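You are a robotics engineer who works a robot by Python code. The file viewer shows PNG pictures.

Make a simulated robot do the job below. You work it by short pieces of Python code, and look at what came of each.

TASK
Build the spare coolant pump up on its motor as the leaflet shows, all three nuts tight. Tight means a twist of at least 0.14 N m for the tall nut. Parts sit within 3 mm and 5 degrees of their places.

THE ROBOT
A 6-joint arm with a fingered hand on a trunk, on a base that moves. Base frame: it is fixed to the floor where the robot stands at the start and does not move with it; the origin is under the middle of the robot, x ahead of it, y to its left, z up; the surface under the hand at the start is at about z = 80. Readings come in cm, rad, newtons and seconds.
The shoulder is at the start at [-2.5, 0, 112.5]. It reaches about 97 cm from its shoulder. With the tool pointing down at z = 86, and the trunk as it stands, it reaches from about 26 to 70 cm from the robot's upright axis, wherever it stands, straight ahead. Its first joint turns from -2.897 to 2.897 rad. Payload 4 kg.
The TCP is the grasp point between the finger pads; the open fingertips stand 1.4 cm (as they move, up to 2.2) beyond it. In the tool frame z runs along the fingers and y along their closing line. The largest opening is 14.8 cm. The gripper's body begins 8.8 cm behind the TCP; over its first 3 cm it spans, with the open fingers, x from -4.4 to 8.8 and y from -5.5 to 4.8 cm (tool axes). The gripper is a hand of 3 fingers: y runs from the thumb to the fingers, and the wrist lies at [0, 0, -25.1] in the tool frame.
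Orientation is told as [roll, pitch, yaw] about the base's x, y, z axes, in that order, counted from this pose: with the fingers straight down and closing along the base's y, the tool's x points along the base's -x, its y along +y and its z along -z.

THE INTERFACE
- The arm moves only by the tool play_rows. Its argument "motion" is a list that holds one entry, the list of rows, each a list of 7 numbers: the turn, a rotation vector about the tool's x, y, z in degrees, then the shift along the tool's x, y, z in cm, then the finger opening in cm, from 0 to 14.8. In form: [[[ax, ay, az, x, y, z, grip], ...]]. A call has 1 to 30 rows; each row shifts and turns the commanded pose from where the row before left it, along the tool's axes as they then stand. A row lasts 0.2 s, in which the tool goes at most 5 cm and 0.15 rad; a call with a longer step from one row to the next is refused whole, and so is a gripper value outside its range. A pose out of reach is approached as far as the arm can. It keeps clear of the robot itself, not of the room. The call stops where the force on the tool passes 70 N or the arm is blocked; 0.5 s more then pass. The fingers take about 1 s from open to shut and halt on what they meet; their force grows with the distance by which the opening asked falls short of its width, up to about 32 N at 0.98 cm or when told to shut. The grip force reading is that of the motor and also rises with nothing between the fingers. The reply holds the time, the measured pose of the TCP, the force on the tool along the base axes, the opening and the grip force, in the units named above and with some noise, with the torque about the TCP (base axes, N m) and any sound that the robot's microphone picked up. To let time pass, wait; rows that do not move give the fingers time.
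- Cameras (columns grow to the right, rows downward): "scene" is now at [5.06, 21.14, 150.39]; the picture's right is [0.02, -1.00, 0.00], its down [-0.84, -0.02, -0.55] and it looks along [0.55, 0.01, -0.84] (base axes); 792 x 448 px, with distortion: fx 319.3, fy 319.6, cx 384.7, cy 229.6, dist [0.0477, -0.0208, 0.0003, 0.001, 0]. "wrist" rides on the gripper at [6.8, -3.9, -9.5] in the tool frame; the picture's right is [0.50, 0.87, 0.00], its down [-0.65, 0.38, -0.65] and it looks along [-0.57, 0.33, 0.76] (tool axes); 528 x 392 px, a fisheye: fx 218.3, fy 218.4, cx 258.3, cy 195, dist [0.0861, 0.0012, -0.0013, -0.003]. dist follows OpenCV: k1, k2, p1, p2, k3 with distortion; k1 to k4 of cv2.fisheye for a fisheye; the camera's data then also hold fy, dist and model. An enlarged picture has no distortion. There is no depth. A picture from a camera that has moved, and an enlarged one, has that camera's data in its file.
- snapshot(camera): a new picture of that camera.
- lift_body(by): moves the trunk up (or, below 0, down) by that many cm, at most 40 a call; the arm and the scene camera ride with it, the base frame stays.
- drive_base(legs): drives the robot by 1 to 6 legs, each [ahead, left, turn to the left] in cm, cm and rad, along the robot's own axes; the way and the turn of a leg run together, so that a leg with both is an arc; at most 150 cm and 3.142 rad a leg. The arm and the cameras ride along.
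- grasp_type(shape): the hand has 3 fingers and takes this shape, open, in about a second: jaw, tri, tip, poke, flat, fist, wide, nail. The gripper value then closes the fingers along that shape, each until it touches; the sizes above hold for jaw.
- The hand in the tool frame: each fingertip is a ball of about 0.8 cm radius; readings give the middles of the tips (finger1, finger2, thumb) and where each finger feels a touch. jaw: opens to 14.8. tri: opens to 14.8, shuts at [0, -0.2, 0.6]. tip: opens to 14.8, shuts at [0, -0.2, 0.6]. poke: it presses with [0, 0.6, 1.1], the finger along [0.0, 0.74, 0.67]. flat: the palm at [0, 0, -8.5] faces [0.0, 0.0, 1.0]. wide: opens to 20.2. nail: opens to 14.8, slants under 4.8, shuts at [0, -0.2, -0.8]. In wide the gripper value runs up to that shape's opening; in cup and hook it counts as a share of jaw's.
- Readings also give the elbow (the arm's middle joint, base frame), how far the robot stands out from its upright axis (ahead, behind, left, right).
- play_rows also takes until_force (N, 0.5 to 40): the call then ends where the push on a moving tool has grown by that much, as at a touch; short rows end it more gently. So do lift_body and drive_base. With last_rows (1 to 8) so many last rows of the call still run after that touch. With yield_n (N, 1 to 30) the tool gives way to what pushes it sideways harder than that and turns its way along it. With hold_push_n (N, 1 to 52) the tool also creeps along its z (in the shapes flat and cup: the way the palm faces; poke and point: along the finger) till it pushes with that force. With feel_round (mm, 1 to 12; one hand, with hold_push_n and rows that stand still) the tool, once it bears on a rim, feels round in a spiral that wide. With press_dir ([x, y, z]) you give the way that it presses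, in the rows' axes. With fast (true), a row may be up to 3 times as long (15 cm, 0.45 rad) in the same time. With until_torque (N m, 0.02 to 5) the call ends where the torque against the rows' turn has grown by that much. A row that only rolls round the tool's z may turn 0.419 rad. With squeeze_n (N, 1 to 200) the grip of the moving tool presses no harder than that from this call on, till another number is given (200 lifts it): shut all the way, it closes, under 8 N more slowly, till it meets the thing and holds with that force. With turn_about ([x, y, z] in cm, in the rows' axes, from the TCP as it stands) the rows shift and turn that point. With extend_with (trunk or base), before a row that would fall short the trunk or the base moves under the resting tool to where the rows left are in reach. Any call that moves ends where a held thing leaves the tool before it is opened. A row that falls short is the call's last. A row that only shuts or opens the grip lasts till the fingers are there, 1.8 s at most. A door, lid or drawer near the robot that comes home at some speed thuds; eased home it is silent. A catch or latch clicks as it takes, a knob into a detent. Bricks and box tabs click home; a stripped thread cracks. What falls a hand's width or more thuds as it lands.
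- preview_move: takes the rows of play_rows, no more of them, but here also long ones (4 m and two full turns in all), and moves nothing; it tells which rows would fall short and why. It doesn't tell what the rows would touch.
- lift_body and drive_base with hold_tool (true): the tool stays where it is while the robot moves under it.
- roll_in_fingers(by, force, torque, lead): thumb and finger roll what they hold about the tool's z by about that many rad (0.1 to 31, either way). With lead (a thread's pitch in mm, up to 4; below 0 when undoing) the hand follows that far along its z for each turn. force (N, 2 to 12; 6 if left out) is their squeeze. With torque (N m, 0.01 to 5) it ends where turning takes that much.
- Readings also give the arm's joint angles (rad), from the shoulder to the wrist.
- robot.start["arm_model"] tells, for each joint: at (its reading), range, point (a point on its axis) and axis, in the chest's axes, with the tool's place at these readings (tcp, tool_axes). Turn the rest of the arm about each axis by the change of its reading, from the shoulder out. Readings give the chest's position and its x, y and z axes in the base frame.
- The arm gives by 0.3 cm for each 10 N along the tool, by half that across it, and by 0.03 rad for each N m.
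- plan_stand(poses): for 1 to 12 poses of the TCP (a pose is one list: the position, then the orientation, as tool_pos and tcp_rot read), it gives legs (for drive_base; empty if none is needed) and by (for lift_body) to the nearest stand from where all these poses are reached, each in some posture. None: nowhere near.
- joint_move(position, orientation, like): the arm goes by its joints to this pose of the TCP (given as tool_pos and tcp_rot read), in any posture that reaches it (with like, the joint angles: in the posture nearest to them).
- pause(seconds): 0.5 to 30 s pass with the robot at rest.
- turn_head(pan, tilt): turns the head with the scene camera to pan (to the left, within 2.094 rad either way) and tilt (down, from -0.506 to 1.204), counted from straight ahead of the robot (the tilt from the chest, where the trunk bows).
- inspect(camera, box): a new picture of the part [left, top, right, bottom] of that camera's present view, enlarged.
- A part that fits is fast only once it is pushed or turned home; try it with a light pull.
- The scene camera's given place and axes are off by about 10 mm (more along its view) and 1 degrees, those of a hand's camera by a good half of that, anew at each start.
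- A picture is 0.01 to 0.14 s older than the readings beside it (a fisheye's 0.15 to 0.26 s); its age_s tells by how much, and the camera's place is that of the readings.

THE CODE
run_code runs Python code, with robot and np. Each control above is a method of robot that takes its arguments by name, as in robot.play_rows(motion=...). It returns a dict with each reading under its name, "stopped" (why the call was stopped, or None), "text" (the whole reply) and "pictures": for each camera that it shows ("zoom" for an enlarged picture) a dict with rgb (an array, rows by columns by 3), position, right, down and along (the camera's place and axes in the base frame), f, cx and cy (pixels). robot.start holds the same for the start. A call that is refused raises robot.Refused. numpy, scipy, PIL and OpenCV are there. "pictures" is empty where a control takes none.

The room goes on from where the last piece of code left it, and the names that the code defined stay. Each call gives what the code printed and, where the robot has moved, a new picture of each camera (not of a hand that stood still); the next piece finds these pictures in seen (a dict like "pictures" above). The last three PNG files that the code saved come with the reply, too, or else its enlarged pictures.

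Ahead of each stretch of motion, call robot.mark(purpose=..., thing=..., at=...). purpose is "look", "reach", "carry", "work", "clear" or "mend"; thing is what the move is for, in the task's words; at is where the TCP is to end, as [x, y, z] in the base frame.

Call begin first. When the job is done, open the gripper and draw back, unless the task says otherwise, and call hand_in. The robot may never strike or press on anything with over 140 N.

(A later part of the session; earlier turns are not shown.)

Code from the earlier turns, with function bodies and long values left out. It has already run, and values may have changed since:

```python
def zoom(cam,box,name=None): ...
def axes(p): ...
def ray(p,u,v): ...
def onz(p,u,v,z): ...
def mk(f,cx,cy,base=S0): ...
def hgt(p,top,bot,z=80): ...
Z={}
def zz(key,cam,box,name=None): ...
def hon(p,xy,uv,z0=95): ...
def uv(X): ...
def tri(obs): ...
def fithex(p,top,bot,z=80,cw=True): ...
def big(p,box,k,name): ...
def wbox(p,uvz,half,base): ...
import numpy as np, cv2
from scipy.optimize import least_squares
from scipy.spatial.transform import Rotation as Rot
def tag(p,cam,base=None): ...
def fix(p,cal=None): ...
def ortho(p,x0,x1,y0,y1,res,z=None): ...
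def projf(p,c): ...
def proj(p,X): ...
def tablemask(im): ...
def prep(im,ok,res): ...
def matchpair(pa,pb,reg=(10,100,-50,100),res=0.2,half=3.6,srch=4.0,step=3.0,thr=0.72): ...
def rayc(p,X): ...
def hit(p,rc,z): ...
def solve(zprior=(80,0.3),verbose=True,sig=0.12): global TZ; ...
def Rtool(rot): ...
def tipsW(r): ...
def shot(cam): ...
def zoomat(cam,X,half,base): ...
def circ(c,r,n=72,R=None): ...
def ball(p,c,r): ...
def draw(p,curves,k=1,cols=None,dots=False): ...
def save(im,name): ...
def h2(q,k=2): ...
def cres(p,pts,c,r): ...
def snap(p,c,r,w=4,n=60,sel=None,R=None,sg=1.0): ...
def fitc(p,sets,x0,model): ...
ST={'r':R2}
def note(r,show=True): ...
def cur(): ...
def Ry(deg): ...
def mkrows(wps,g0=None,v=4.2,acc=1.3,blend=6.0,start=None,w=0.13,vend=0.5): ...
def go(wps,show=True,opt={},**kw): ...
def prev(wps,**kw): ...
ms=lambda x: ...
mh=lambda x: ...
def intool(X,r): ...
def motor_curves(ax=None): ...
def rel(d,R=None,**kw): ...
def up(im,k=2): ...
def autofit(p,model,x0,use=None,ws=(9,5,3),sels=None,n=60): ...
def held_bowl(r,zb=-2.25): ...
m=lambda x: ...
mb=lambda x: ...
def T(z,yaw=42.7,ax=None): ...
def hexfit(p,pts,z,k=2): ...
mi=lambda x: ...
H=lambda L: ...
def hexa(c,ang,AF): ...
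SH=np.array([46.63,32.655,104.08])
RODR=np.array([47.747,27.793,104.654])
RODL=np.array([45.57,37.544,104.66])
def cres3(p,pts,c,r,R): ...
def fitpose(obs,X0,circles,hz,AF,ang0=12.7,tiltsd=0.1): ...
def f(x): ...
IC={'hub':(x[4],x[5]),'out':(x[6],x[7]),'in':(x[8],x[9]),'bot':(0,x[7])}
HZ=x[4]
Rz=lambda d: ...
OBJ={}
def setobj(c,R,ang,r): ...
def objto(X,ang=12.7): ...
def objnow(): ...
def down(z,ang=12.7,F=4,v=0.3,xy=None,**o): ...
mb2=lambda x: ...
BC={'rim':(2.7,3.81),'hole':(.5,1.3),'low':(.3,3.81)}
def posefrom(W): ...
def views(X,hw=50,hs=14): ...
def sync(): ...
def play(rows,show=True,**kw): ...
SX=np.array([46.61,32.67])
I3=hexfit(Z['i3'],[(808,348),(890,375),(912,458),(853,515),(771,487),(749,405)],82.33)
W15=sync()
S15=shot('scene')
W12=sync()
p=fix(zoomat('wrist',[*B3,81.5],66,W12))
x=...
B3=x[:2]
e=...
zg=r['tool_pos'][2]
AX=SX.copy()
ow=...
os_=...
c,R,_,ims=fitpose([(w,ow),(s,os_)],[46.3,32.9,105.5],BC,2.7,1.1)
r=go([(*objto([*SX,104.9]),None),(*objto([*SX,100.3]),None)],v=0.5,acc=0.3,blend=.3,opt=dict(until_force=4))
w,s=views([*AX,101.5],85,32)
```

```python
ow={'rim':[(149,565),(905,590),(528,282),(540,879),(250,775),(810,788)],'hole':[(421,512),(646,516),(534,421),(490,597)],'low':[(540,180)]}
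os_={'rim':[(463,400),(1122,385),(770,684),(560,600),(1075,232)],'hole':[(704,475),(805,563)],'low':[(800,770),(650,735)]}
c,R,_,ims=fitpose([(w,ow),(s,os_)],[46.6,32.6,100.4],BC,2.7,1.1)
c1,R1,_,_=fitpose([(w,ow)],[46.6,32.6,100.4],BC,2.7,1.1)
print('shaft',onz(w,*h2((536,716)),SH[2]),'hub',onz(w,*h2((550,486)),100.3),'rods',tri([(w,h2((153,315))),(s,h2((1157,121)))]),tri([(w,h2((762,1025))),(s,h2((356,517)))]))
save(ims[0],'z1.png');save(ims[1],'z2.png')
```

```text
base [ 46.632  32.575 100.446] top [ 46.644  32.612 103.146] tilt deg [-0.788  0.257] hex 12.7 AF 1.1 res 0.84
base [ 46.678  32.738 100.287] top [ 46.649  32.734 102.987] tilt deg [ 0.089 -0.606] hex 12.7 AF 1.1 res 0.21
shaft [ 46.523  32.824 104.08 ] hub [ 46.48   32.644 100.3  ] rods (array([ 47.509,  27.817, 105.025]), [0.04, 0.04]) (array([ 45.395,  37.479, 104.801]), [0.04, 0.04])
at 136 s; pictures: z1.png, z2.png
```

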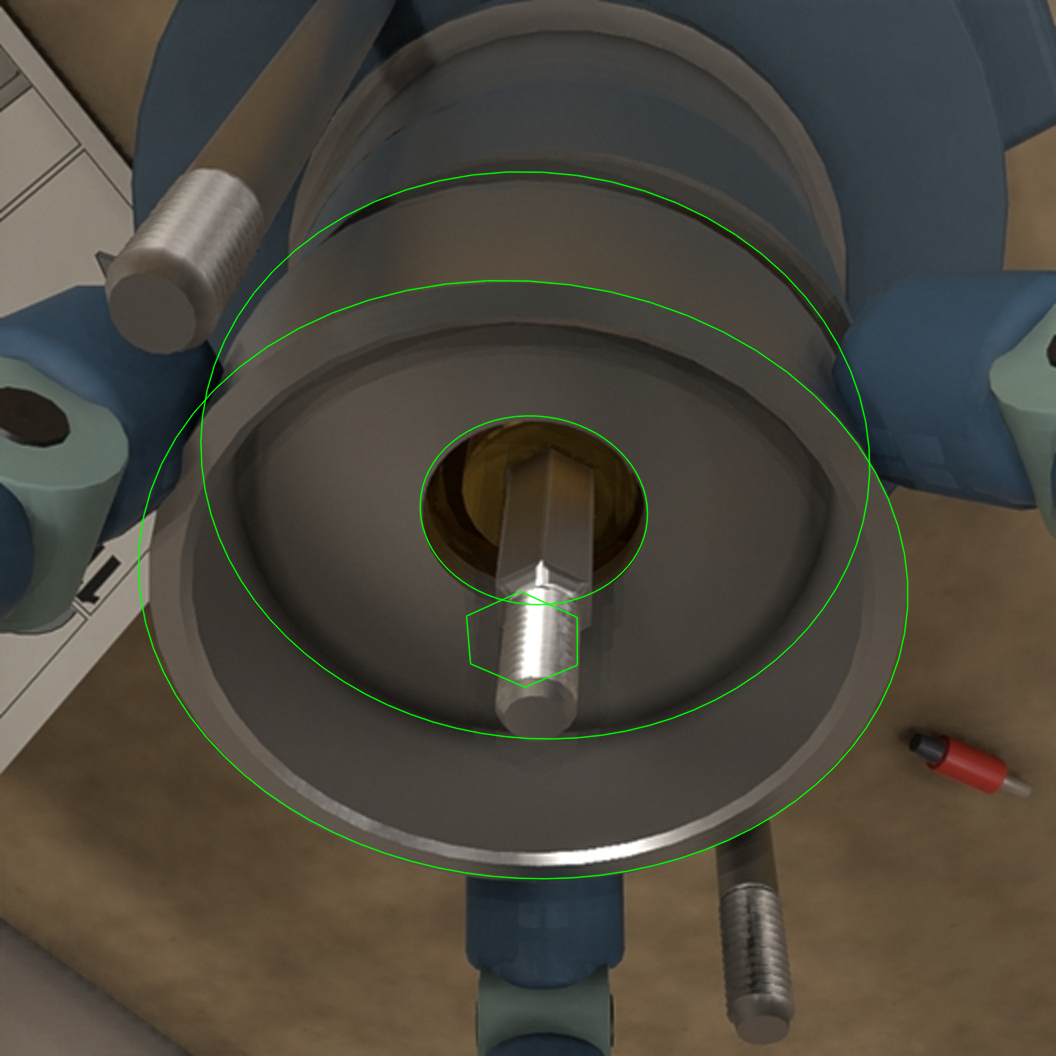

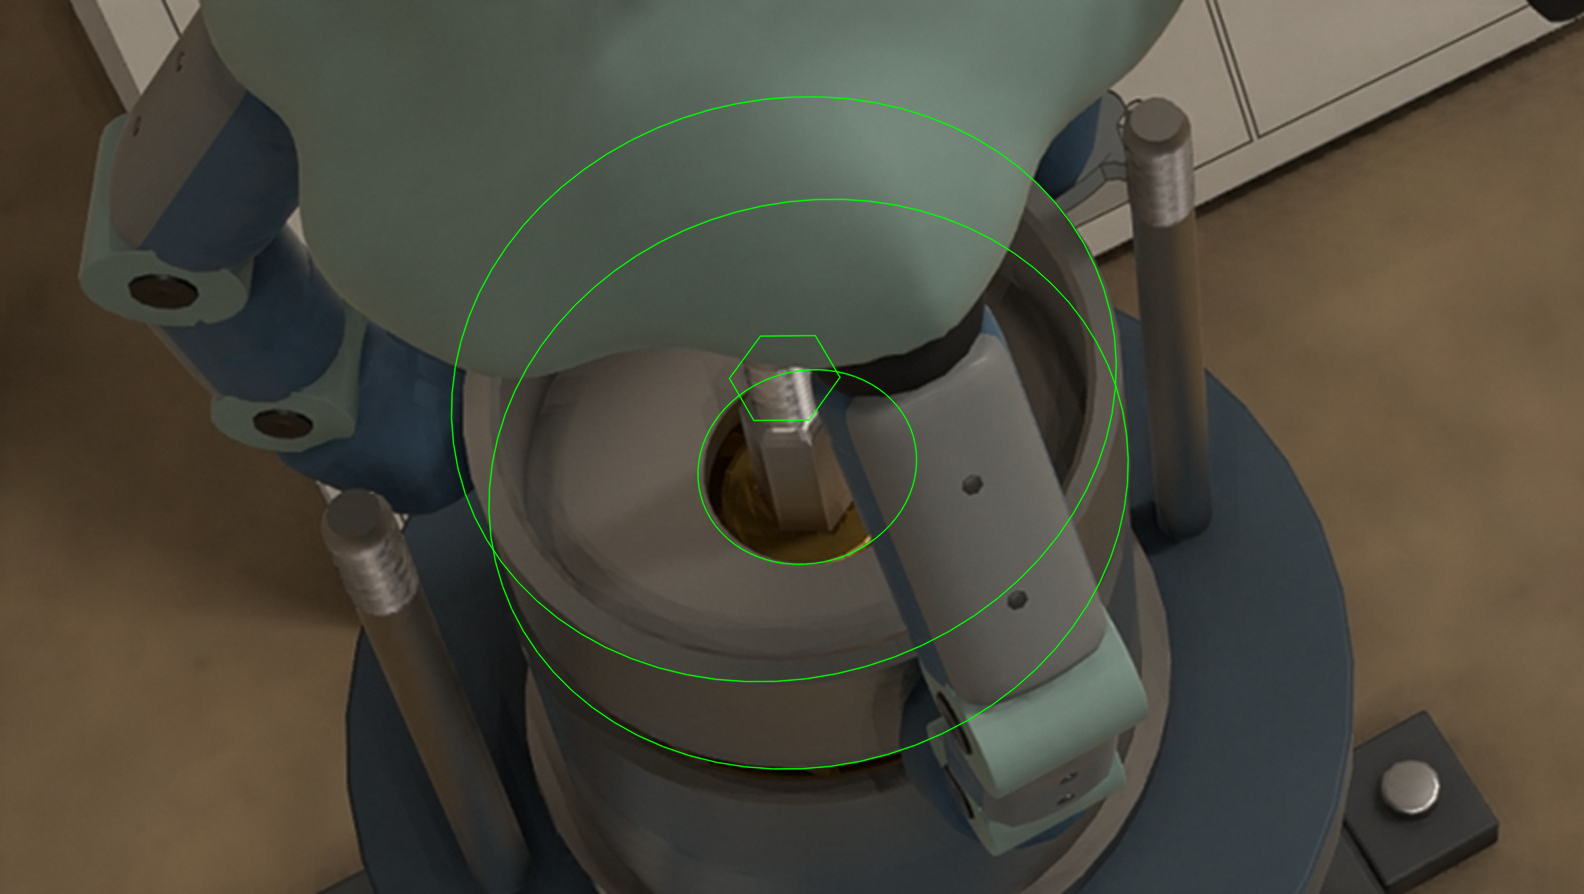

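```python
def moff(p,pts):
    s_=least_squares(lambda d:np.concatenate([proj(p,X+d)[0]-h2(q) for X,q in pts]),np.zeros(3));print('motor offset',s_.x,'res',s_.fun.round(1));return s_.x
dm=moff(w,[(SH,(536,716)),(RODR,(153,315)),(RODL,(762,1025)),(np.r_[SX,100.3],(550,486))])
print('bowl - axis (wrist)',c1-np.r_[SX,0]-dm)
ds=moff(s,[(RODR,(1157,121)),(RODL,(356,517)),(np.r_[RODR[:2],94.66],(1183,514))])
c2,_,_,_=fitpose([(s,os_)],[46.6,32.6,100.4],BC,2.7,1.1,tiltsd=0.005)
print('scene, at height',onz(s,*proj(s,c2+[0,0,2.7])[0],c1[2]-dm[2]+ds[2]+2.7)-np.r_[SX,0]-ds)
```

```text
motor offset [-0.131  0.095  0.033] res [-0.2 -1.8  0.4 -2.1 -2.   1.   1.6  4.9]
bowl - axis (wrist) [  0.198  -0.027 100.254]
motor offset [ 0.058 -0.026 -0.12 ] res [ 0.   1.8 -0.8 -1.8  0.9  0.1]
base [46.905 32.509 99.833] top [ 46.9    32.505 102.533] tilt deg [ 0.091 -0.107] hex 12.7 AF 1.1 res 0.51
scene, at height [  0.068  -0.127 102.954]
at 136 s; pictures: none, as the robot has not moved
```

```python
d=np.array([-0.17,0.10]);p0,_=cur()
r=go([(p0+[d[0],d[1],-0.2],None,None),(p0+[d[0],d[1],-1.5],None,None)],v=0.15,acc=0.15,blend=.1,opt=dict(until_force=7));objnow()
w,s=views([*AX,101],85,32);save(up(w['rgb']),'z1.png');save(up(s['rgb']),'z2.png')
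```

```text
t: 138.5 | tool_pos: [46.69, 32.64, 101.82] | tcp_rot: [-0.024, -0.02, 0.747] | ft_force: [0.2, -0.9, -0.7] | torque: [-0.04, 0.07, 0.0] | opening: 6.99 | finger_force: 12.4 | fingertips: [[3.67, 2.07, 0.61], [-3.72, 2.11, 0.64], [0.0, -4.35, 0.66]] | touch: [[3.19, 1.84, 0.67], [-3.29, 1.92, 0.54], [0.06, -3.78, 0.56]] | joint angles: [-0.55, 0.054, 0.0, 2.19, -0.129, 0.761, -1.695] | joints allow a turn about the tool's z of: [4.712, -1.222] | stopped in row 8: the force on the tool changed by as much as was asked; the commanded pose now lies on the row's line, as far along as the tool got
   pic pose [ 46.447  32.608 101.782] [-0.025 -0.02   0.747]
object at [46.433 32.651 99.68 ] rpy [ 0.023  0.444 12.756]
settled [ 46.447  32.608 101.782] [-0.025 -0.02   0.747] zoom pose diff [0. 0. 0.]
at 138 s; pictures: scene, wrist, z1.png, z2.png
```

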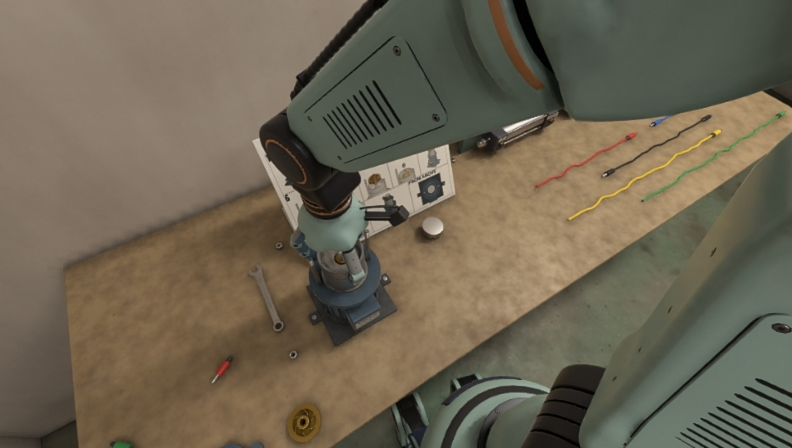

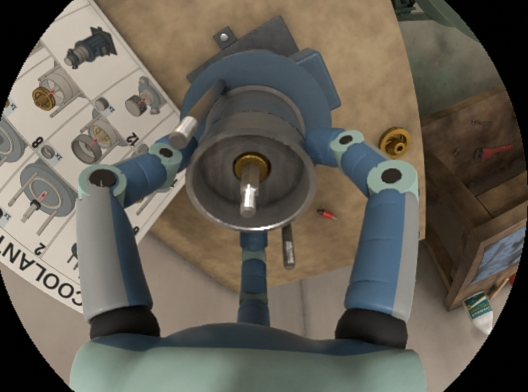

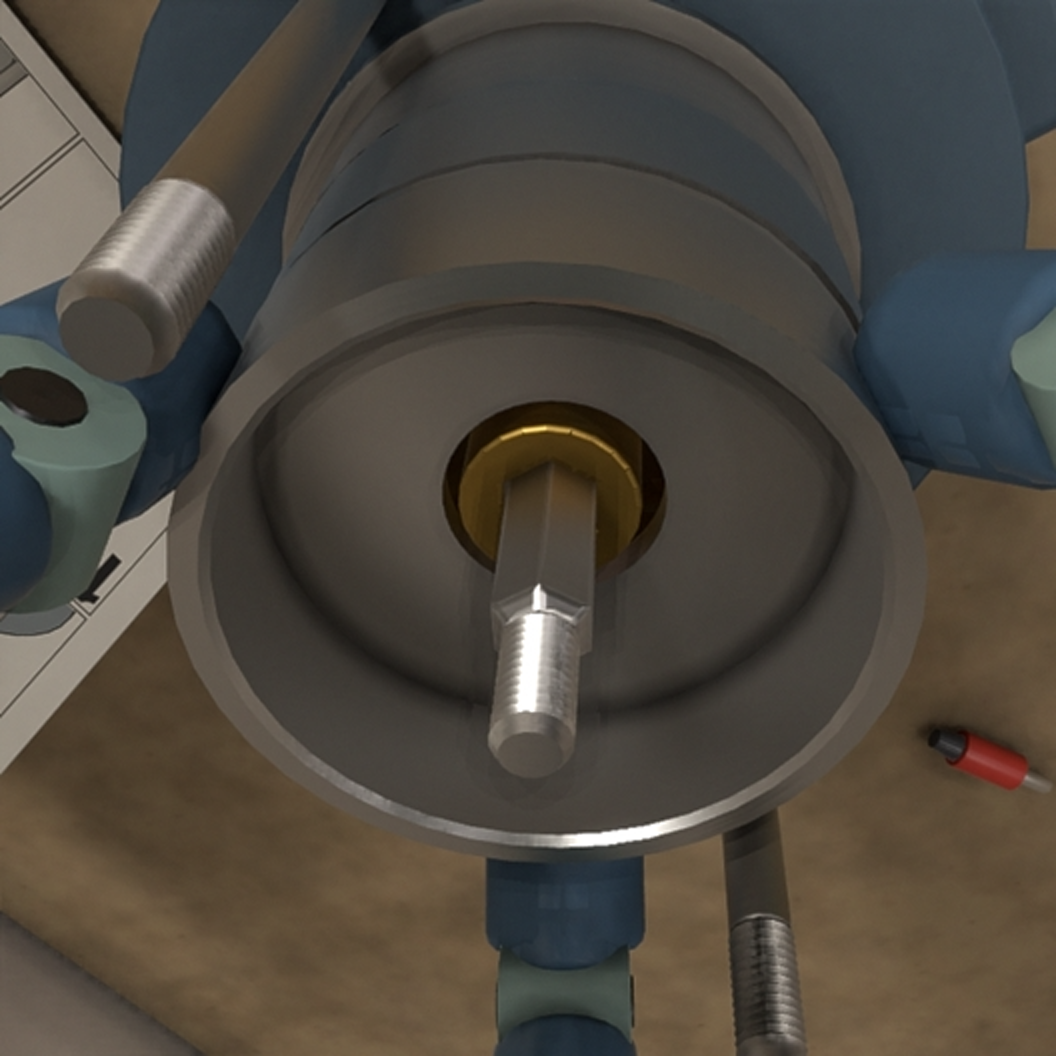

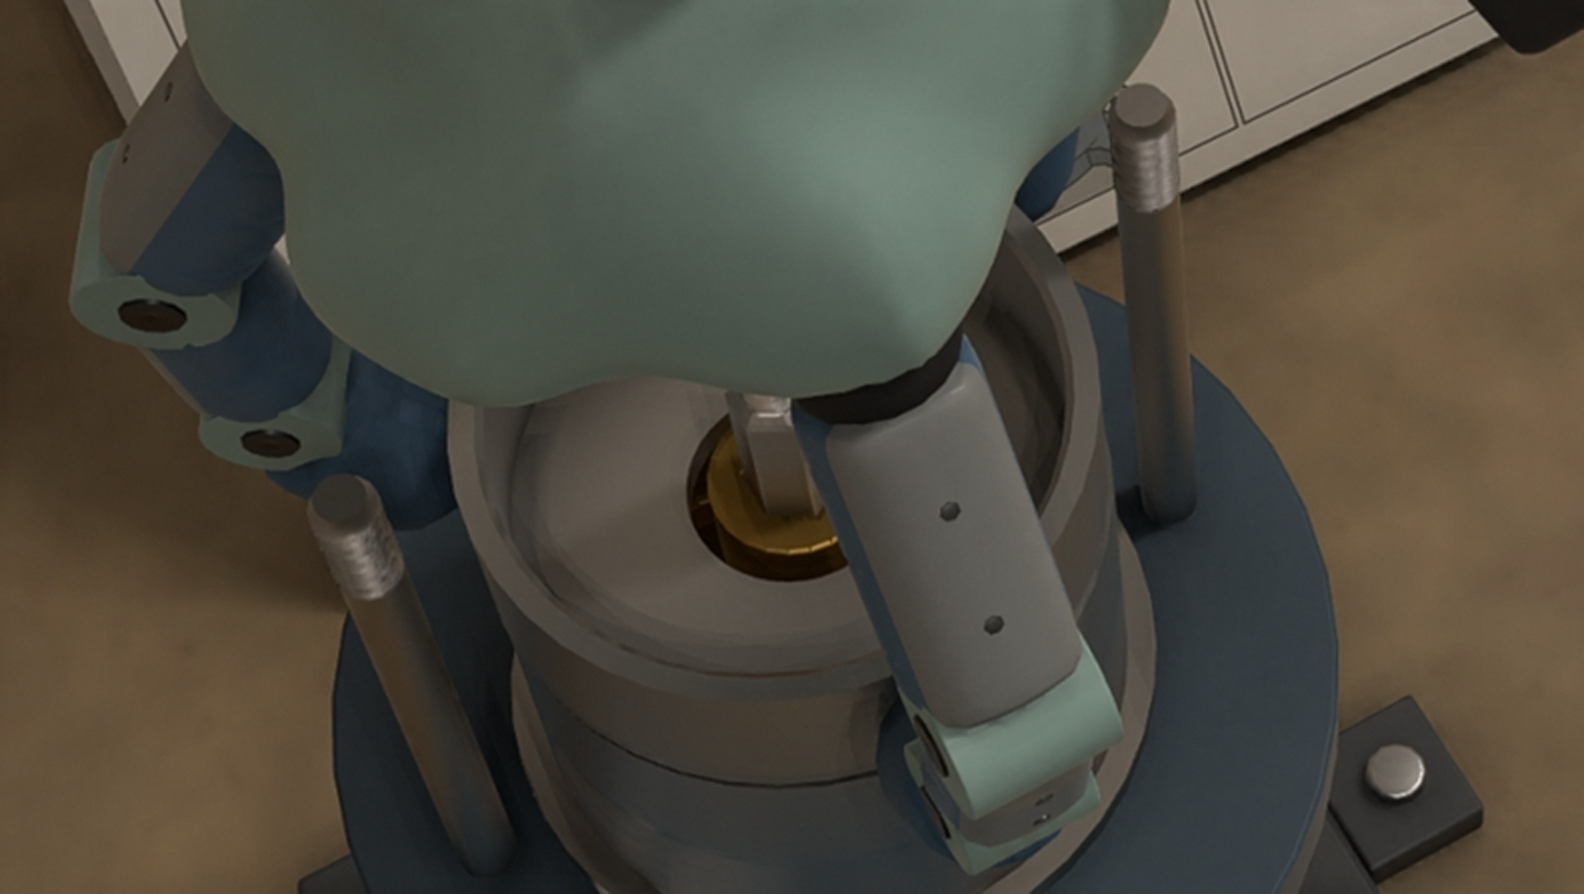

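```python
robot.mark(purpose="clear",thing="bowl 3",at=[46.6,32.6,111])
r=play([[0,0,0,0,0,0,8.8]],show=False)
w,s=views([*AX,101],85,32);save(np.hstack([w['rgb'][:447],s['rgb']]),'z2.png')
robot.mark(purpose="reach",thing="impeller 3",at=[*I3[0],82.6])
p0,_=cur();c2=I3[0]
r=go([([p0[0],p0[1],111.5],Ry(42.7),8.8),([30,44,108],Ry(28),5),([*c2,92],Ry(23.4),3.4),([*c2,84.6],Ry(23.4),3.4)],blend=3.5,acc=0.9)
W9=sync();p=fix(zoomat('wrist',[*c2,81.5],55,W9))
save(draw(p,[circ([*c2,80+h_],r_) for h_,r_ in IC.values()][:3]+[hexa([*c2,80+HZ],I3[1],1.1)],k=2),'z1.png')
S=shot('scene');s=fix(zoomat('scene',[*SX,100],26,S));save(draw(s,[circ([*SX,102.25],3.81)],k=2),'z3.png')
```

```text
settled [ 46.513  32.731 101.854] [-0.027 -0.021  0.746] zoom pose diff [0. 0. 0.]
t: 142.2 | tool_pos: [29.05, 44.76, 102.89] | tcp_rot: [-0.003, -0.004, 0.469] | ft_force: [-0.7, -0.7, 0.2] | torque: [0.02, 0.01, 0.02] | opening: 4.56 | finger_force: 8.9 | fingertips: [[2.34, 1.4, 0.5], [-2.42, 1.42, 0.54], [0.09, -2.85, 0.49]] | joint angles: [-1.162, 0.017, 0.0, 2.278, -0.175, 0.799, -0.775] | out of reach, approached as far as the arm can: row 11 (row 11: the arm would meet the robot's body; short by 3.7 cm and 0.017 rad) | joints allow a turn about the tool's z of: [3.665, -2.094]
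   pic pose [ 28.974  44.699 102.809] [-0.001 -0.002  0.467]
at 142 s; pictures: scene, wrist, z2.png, z1.png, z3.png
```

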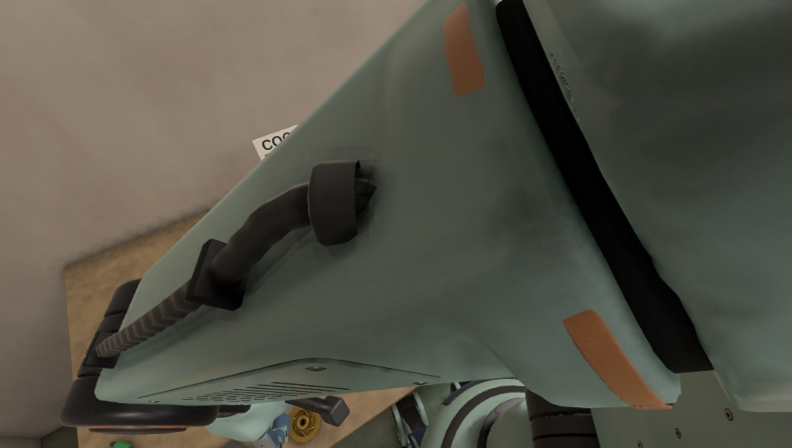

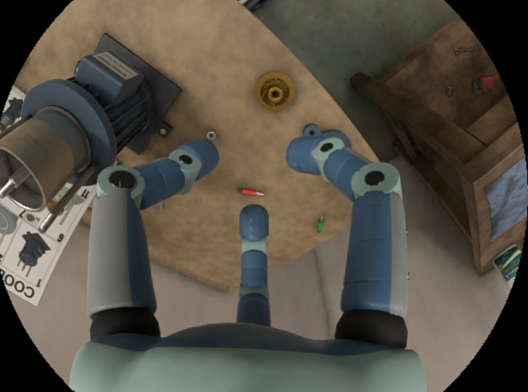

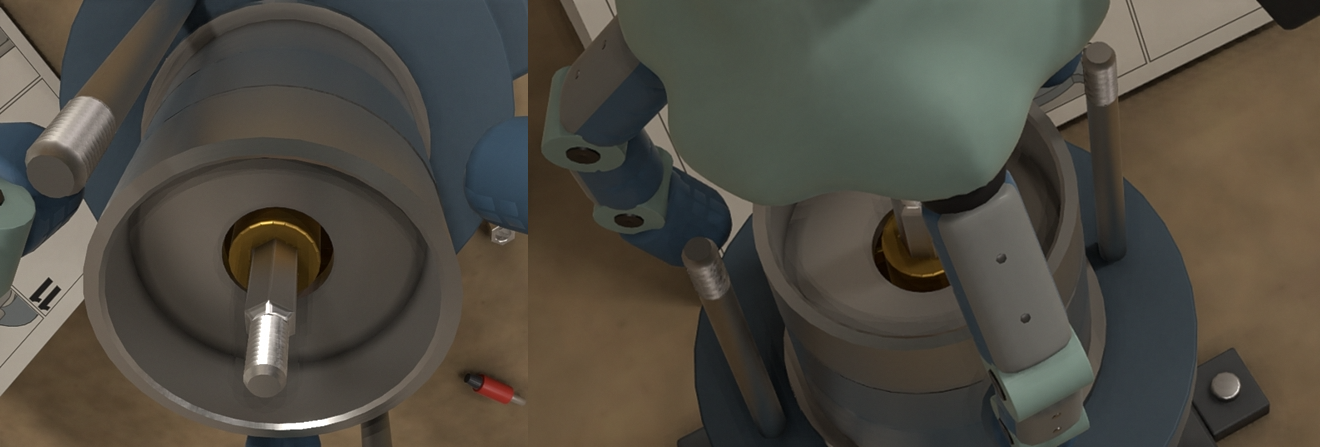

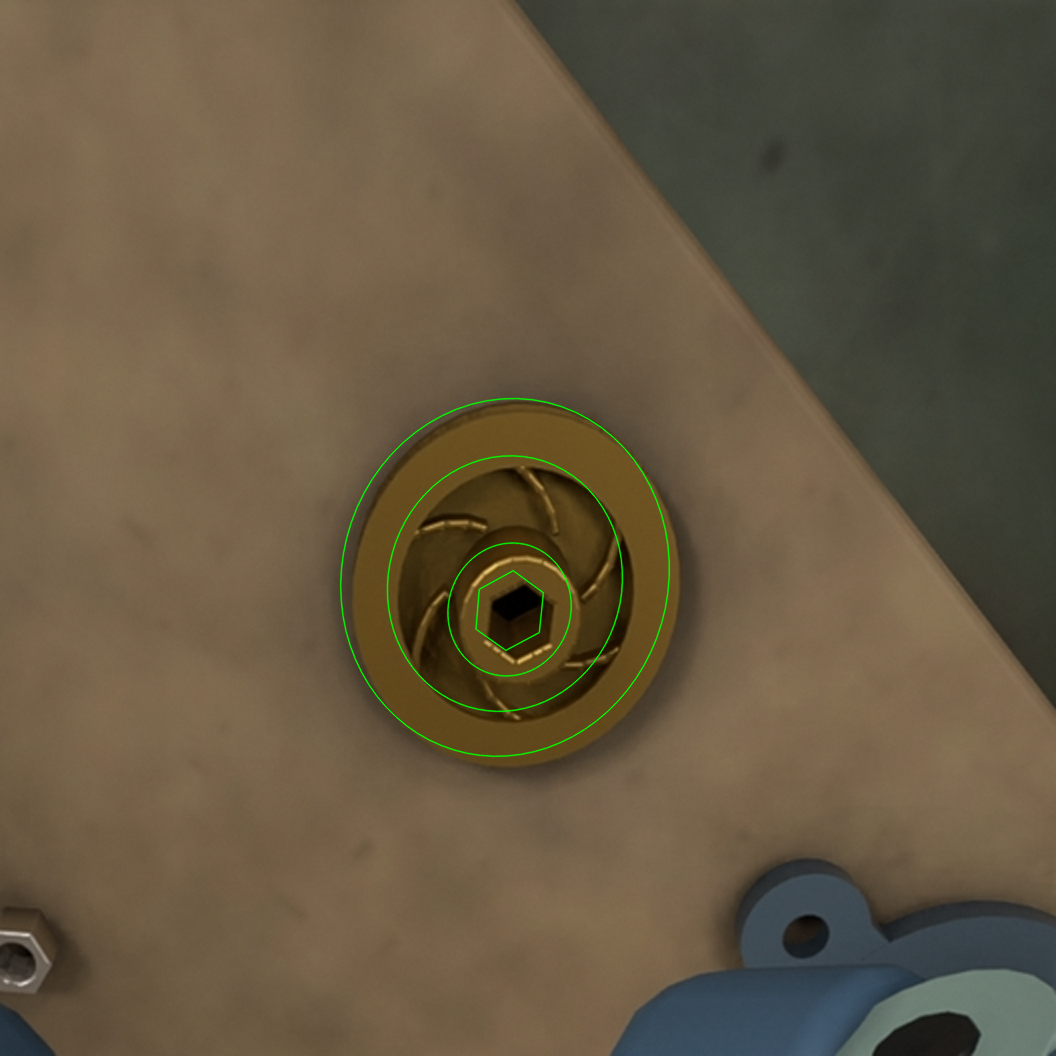

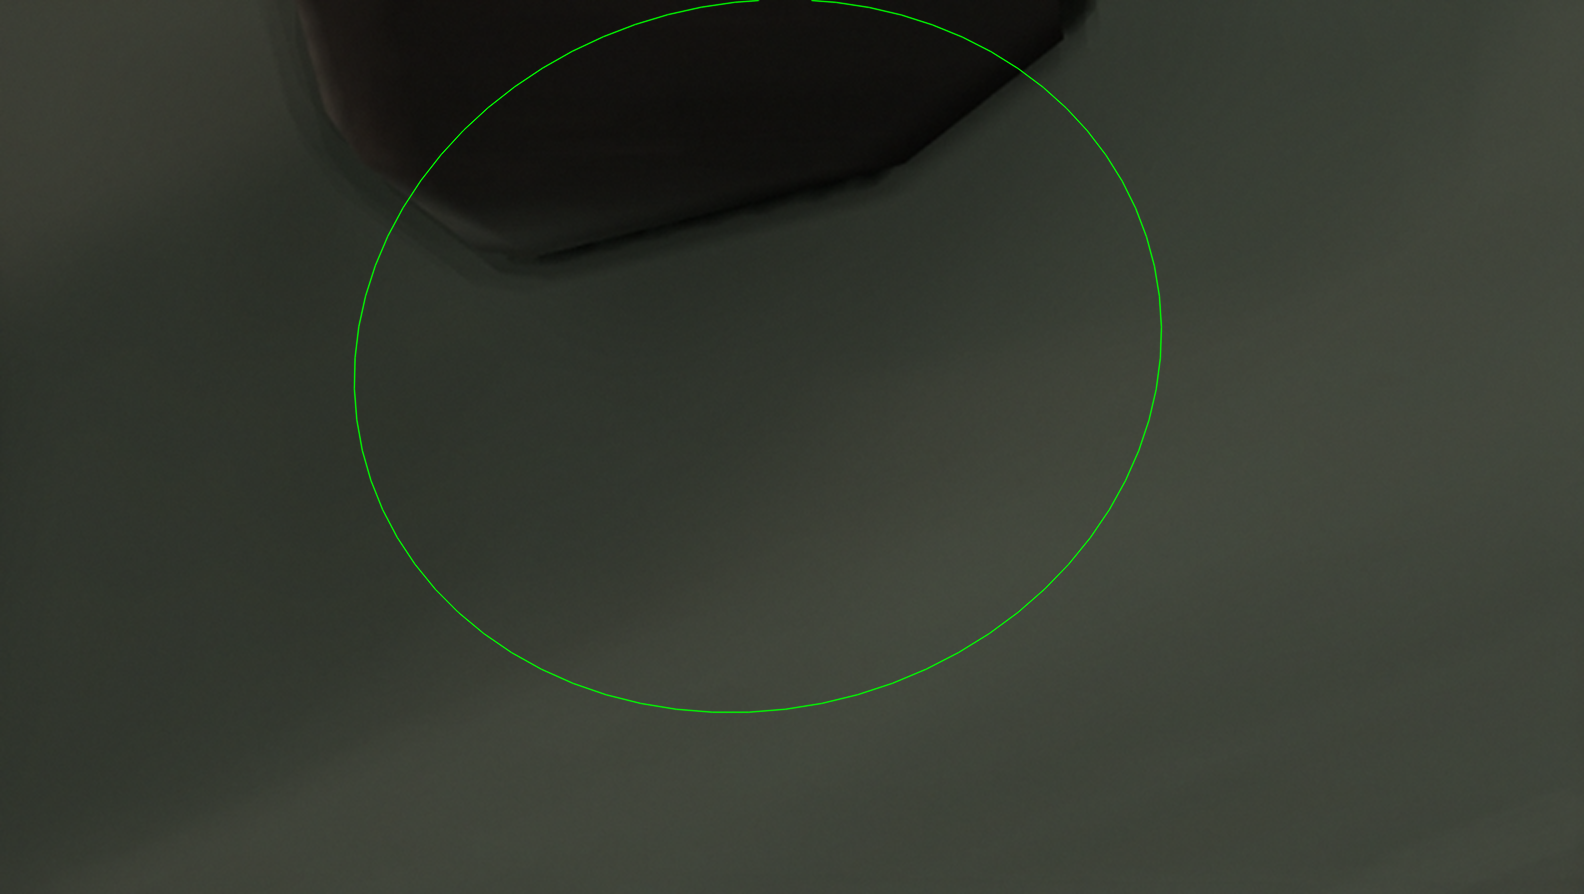

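```python
B0=np.array([*ST['r']['robot x, y, heading'][:2],0])
def emu(turn,shift=(0,0)):
    Rb=Rz(-np.degrees(turn));f=lambda X,yaw:(B0+Rb@(np.array(X)-B0-[*shift,0]),Rb@Ry(yaw))
    top=([46.6,32.7,111],42.7)
    for nm,seq in dict(imp3=[([30,44,106],28),([26.8,46.3,92],23.4),([26.8,46.3,82.6],23.4)],cover=[top,([26,56,108],40),([23.9,60,92],40),([23.9,60,82],40)],nutC=[top,([64,-5,110],0),([77.85,-5.8,92],0),([77.85,-5.8,80],0)],nutB=[top,([62,48,110],42),([64.4,45.8,80],42)],nutA=[top,([38.7,47,108],42),([38.7,46.4,80],42)]).items():
        pp,Rp=cur();rows=[]
        for X,yaw in seq:
            p_,R_=f(X,yaw);rows.append([*np.degrees(Rot.from_matrix(Rp.T@R_).as_rotvec()),*(Rp.T@(p_-pp)),3.0]);pp,Rp=p_,R_
        print(turn,nm,robot.preview_move(motion=[[[float(x) for x in r_] for r_ in rows]])['text'].split('\nfingertips')[0])
emu(0.45);emu(0.6)
```

```text
0.45 imp3 every row is in reach
0.45 cover every row is in reach
0.45 nutC every row is in reach
0.45 nutB every row is in reach
0.45 nutA every row is in reach
0.6 imp3 every row is in reach
0.6 cover every row is in reach
0.6 nutC every row is in reach
0.6 nutB every row is in reach
0.6 nutA every row is in reach
at 142 s; pictures: scene, wrist
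```

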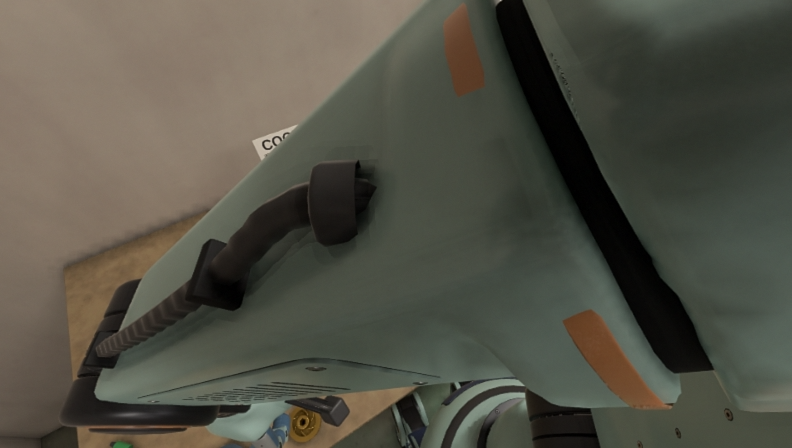

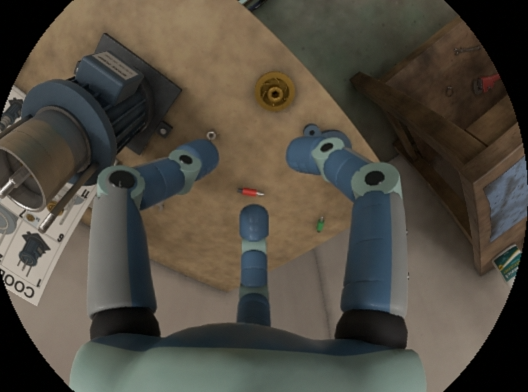

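```python
r=note(robot.drive_base(legs=[[0,0,0.5]],hold_tool=True));print(r['robot x, y, heading'],r['chest position']);sync()
print(robot.preview_move(motion=[[[0,0,0,0,0,0,4.5]]])['text'],tipsW(ST['r']))
c2=np.array([26.75,46.5]);ST['g']=4.5
prev([([*c2,92],Ry(23.4),3.4),([*c2,84.6],Ry(23.4),3.4)],blend=3.5,acc=0.9)
```

```text
t: 146.6 | tool_pos: [28.91, 44.92, 102.89] | tcp_rot: [0.003, -0.01, 0.472] | ft_force: [0.3, -0.1, 0.0] | torque: [-0.04, 0.01, 0.0] | opening: 4.09 | finger_force: 0.1 | fingertips: [[2.35, 1.41, 0.61], [-2.43, 1.47, 0.65], [-0.09, -2.94, 0.59]] | joint angles: [-0.668, -0.014, 0.0, 2.255, -0.12, 0.791, -0.806]
[15.95, 14.68, 0.488] [10.88, 12.28, 112.9]
every row is in reach
fingertips at the last pose, as now bent (base frame): [[26.1, 45.0, 102.2], [30.4, 47.2, 102.2], [30.2, 42.3, 102.2]] [[ 26.217  44.939 102.137]
 [ 30.451  47.16  102.134]
 [ 30.364  42.168 102.165]]
9 every row is in reach
fingertips at the last pose, as now bent (base frame): [[23.9, 47.0, 84.0], [28.3, 48.9, 84.0], [27.8, 44.0, 84.0]]
at 147 s; pictures: scene, wrist
```

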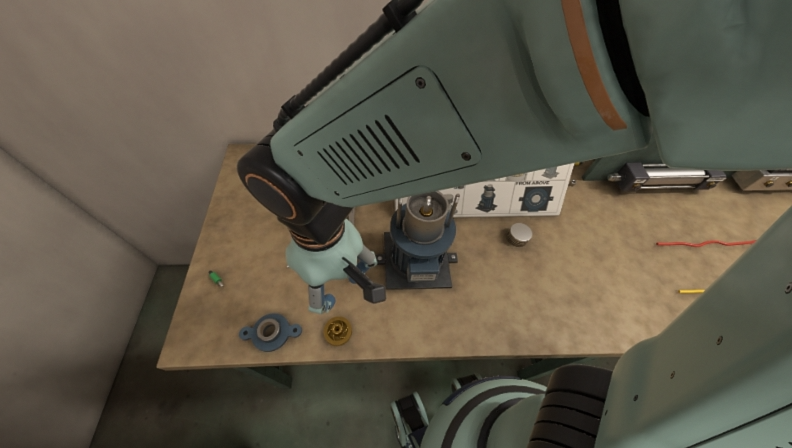

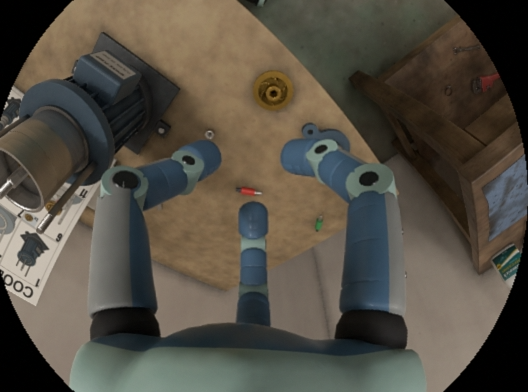

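```python
S=shot('scene');s=fix(zoomat('scene',[*SX,101],24,S));save(draw(s,[circ([*SX,102.25],3.81),circ(SH,.29),circ(RODL,.29),circ(RODR,.29)],k=2),'z2.png');Z['stack3']=s
Z['hand_s']=fix(zoomat('scene',[28,42,112],60,S));ST['hand_s']=dict(ST['r']);save(up(Z['hand_s']['rgb']),'z3.png')
r=go([([*c2,92],Ry(23.4),3.4),([*c2,84.6],Ry(23.4),3.4)],blend=3.5,acc=0.9)
W9=sync();p=fix(zoomat('wrist',[*c2,81.5],55,W9))
save(draw(p,[circ([*c2,80+h_],r_) for h_,r_ in IC.values()][:3]+[hexa([*c2,80+HZ],I3[1],1.1)],k=2),'z1.png')
```

```text
t: 148.8 | tool_pos: [26.72, 46.63, 84.54] | tcp_rot: [-0.002, -0.002, 0.409] | ft_force: [-0.2, -0.2, 0.5] | torque: [0.02, 0.0, -0.04] | opening: 3.26 | finger_force: 0.0 | fingertips: [[2.22, 1.15, 0.57], [-2.25, 1.23, 0.68], [0.01, -2.51, 0.61]] | joint angles: [-0.7, 0.457, 0.0, 2.327, -0.337, 0.269, -0.473] | joints allow a turn about the tool's z of: [3.491, -2.443]
   pic pose [26.76  46.593 84.648] [-0.001 -0.003  0.41 ]
at 149 s; pictures: scene, wrist, z2.png, z3.png, z1.png
```

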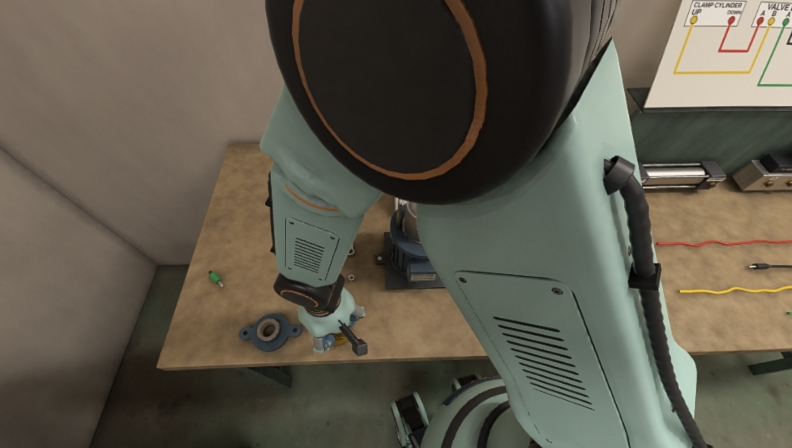

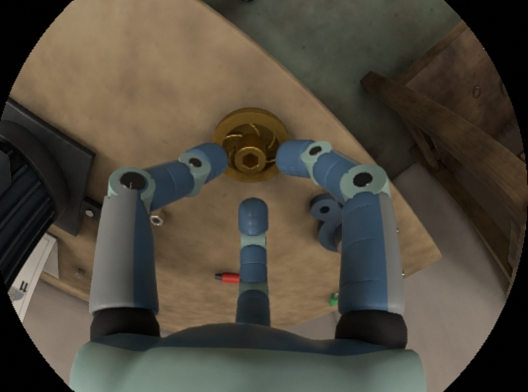

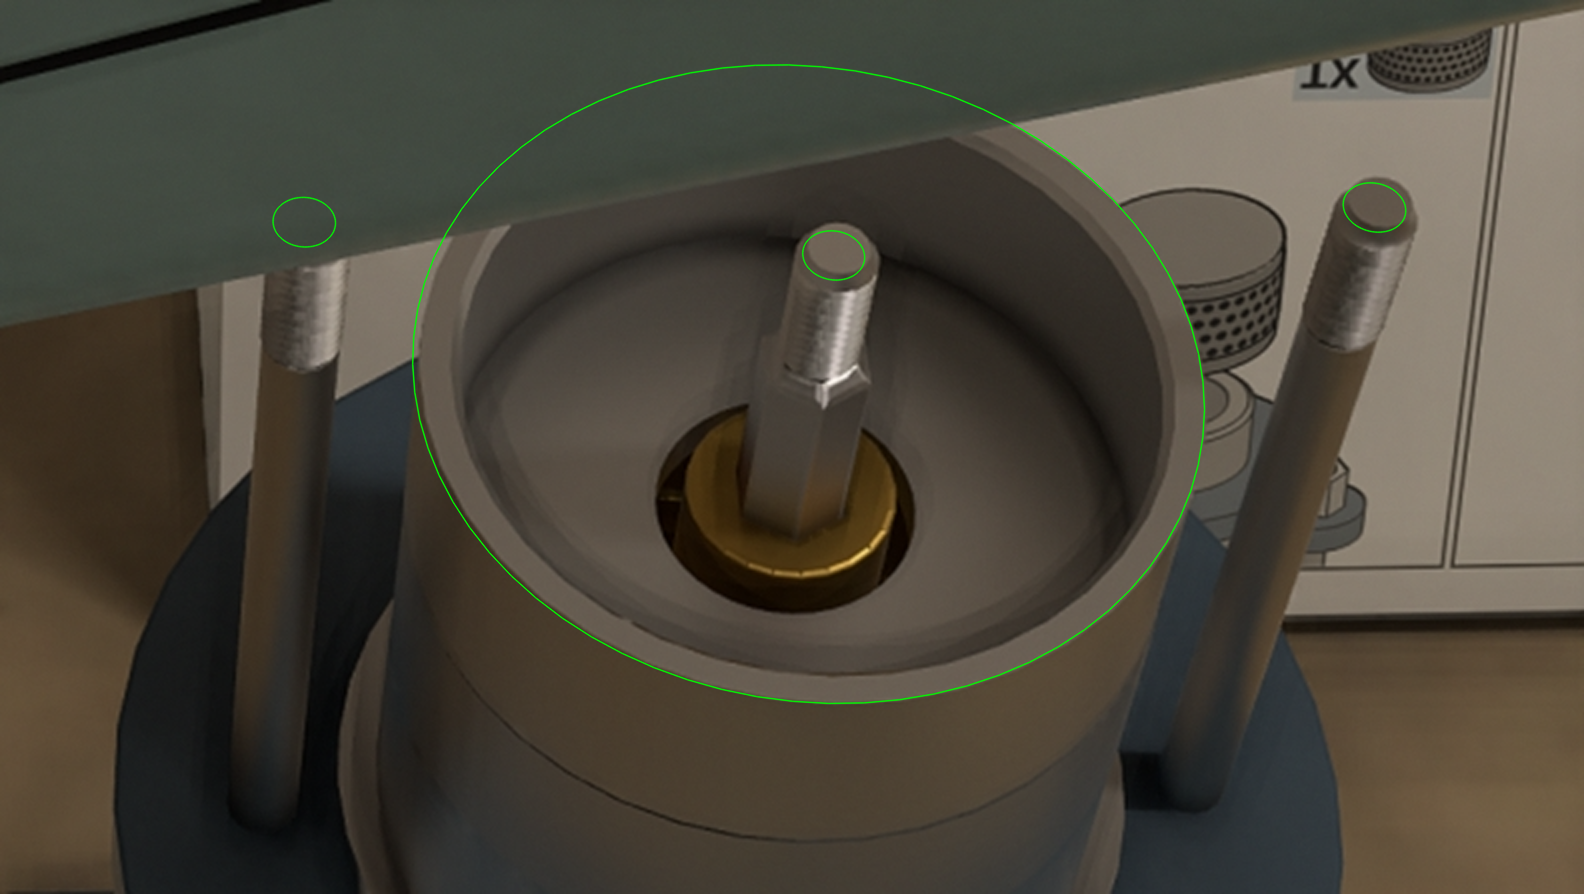

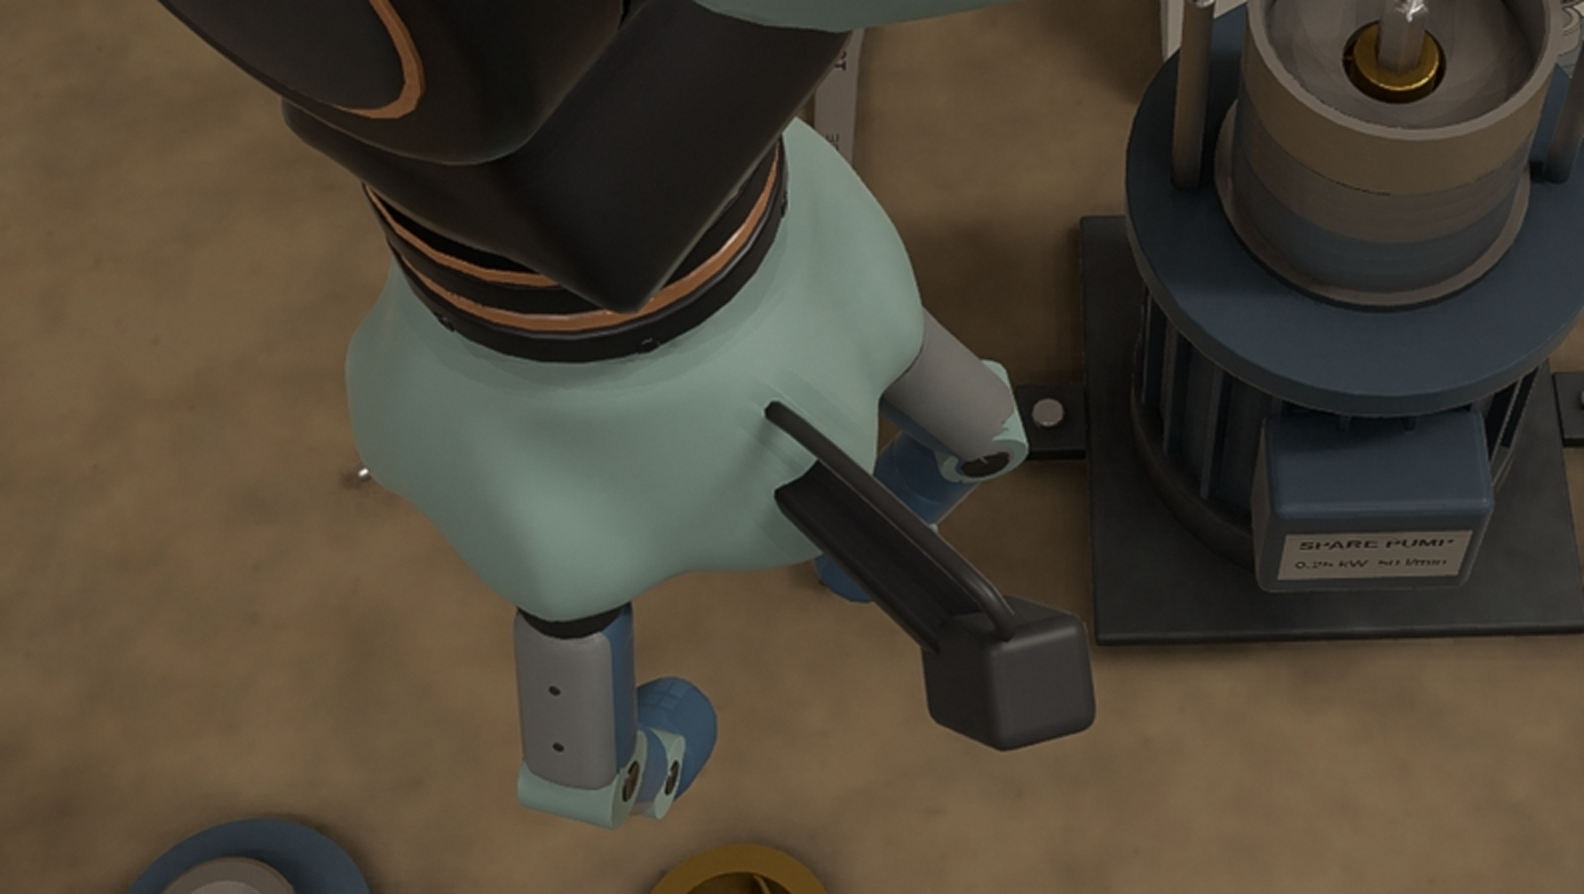

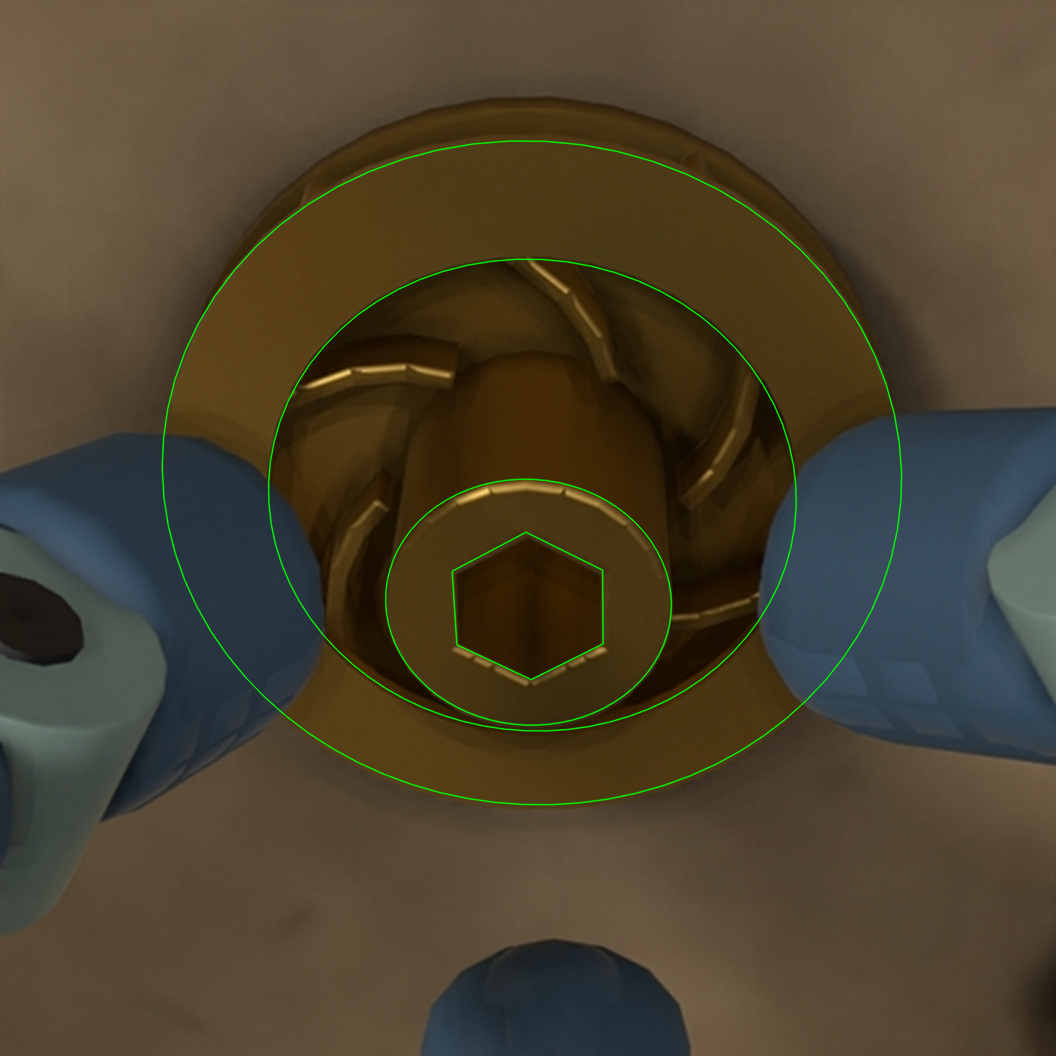

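```python
r=go([([*c2,82.6],Ry(23.4),3.0)],v=0.5,acc=0.3,opt=dict(until_force=4))
r=play([[0,0,0,0,0,0,0]]*2,squeeze_n=12)
HELD=intool([*c2,80],r);print(HELD)
robot.mark(purpose="carry",thing="impeller 3",at=[*AX,102.9])
wp=[([27.5,46,100],None,None),([36,40,113],Ry(35),None),(T(109.0),Ry(42.7),None),(T(105.1),Ry(42.7),None)]
prev(wp,acc=0.7,blend=5)
r=go(wp,acc=0.7,blend=5)
w,s=views([*AX,106],75,22);save(up(w['rgb']),'z1.png');save(up(s['rgb']),'z2.png')
```

```text
t: 150.3 | tool_pos: [26.73, 46.58, 82.64] | tcp_rot: [-0.002, -0.002, 0.409] | ft_force: [0.5, 0.2, -0.1] | torque: [0.02, 0.01, 0.03] | opening: 2.92 | finger_force: 0.1 | fingertips: [[2.03, 1.12, 0.67], [-1.95, 1.19, 0.61], [-0.01, -2.29, 0.52]] | joint angles: [-0.696, 0.515, 0.0, 2.323, -0.417, 0.218, -0.393] | joints allow a turn about the tool's z of: [3.491, -2.618]
   pic pose [26.612 46.534 82.578] [-0.002 -0.002  0.41 ]
t: 151.7 | tool_pos: [26.73, 46.57, 82.62] | tcp_rot: [-0.001, 0.006, 0.41] | ft_force: [0.4, -0.1, 0.4] | mean force: [0.11, -0.08, -0.04] | torque: [-0.01, 0.0, -0.02] | opening: 1.79 | finger_force: 12.7 | fingertips: [[1.28, 0.94, 0.52], [-1.27, 0.73, 0.53], [0.03, -1.64, 0.57]] | touch: [[0.77, 0.74, 0.48], [-0.93, 0.26, 0.55], [0.1, -1.11, 0.46]] | joint angles: [-0.693, 0.517, 0.0, 2.32, -0.374, 0.222, -0.44] | joints allow a turn about the tool's z of: [3.491, -2.618]
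   pic pose [26.588 46.54  82.515] [0.001 0.007 0.412]
[-0.151 -0.103  2.514]
18 every row is in reach
fingertips at the last pose, as now bent (base frame): [[44.8, 32.3, 107.2], [46.8, 33.9, 107.2], [47.4, 31.3, 107.1]]
t: 155.7 | tool_pos: [46.46, 32.29, 107.78] | tcp_rot: [-0.006, -0.004, 0.738] | ft_force: [-0.6, -0.9, -1.3] | torque: [-0.02, -0.02, 0.0] | opening: 1.79 | finger_force: 11.9 | fingertips: [[1.26, 0.86, 0.68], [-1.18, 0.97, 0.58], [-0.03, -1.35, 0.42]] | touch: [[0.84, 0.71, 0.5], [-0.79, 0.59, 0.49], [0.1, -0.93, 0.49]] | joint angles: [-0.03, -0.042, 0.0, 2.087, -0.007, 0.958, -1.787] | joints allow a turn about the tool's z of: [4.712, -1.222]
   pic pose [ 46.402  32.4   107.734] [-0.001 -0.004  0.738]
settled [ 46.402  32.4   107.734] [-0.001 -0.004  0.738] zoom pose diff [0. 0. 0.]
at 156 s; pictures: scene, wrist, z1.png, z2.png
```

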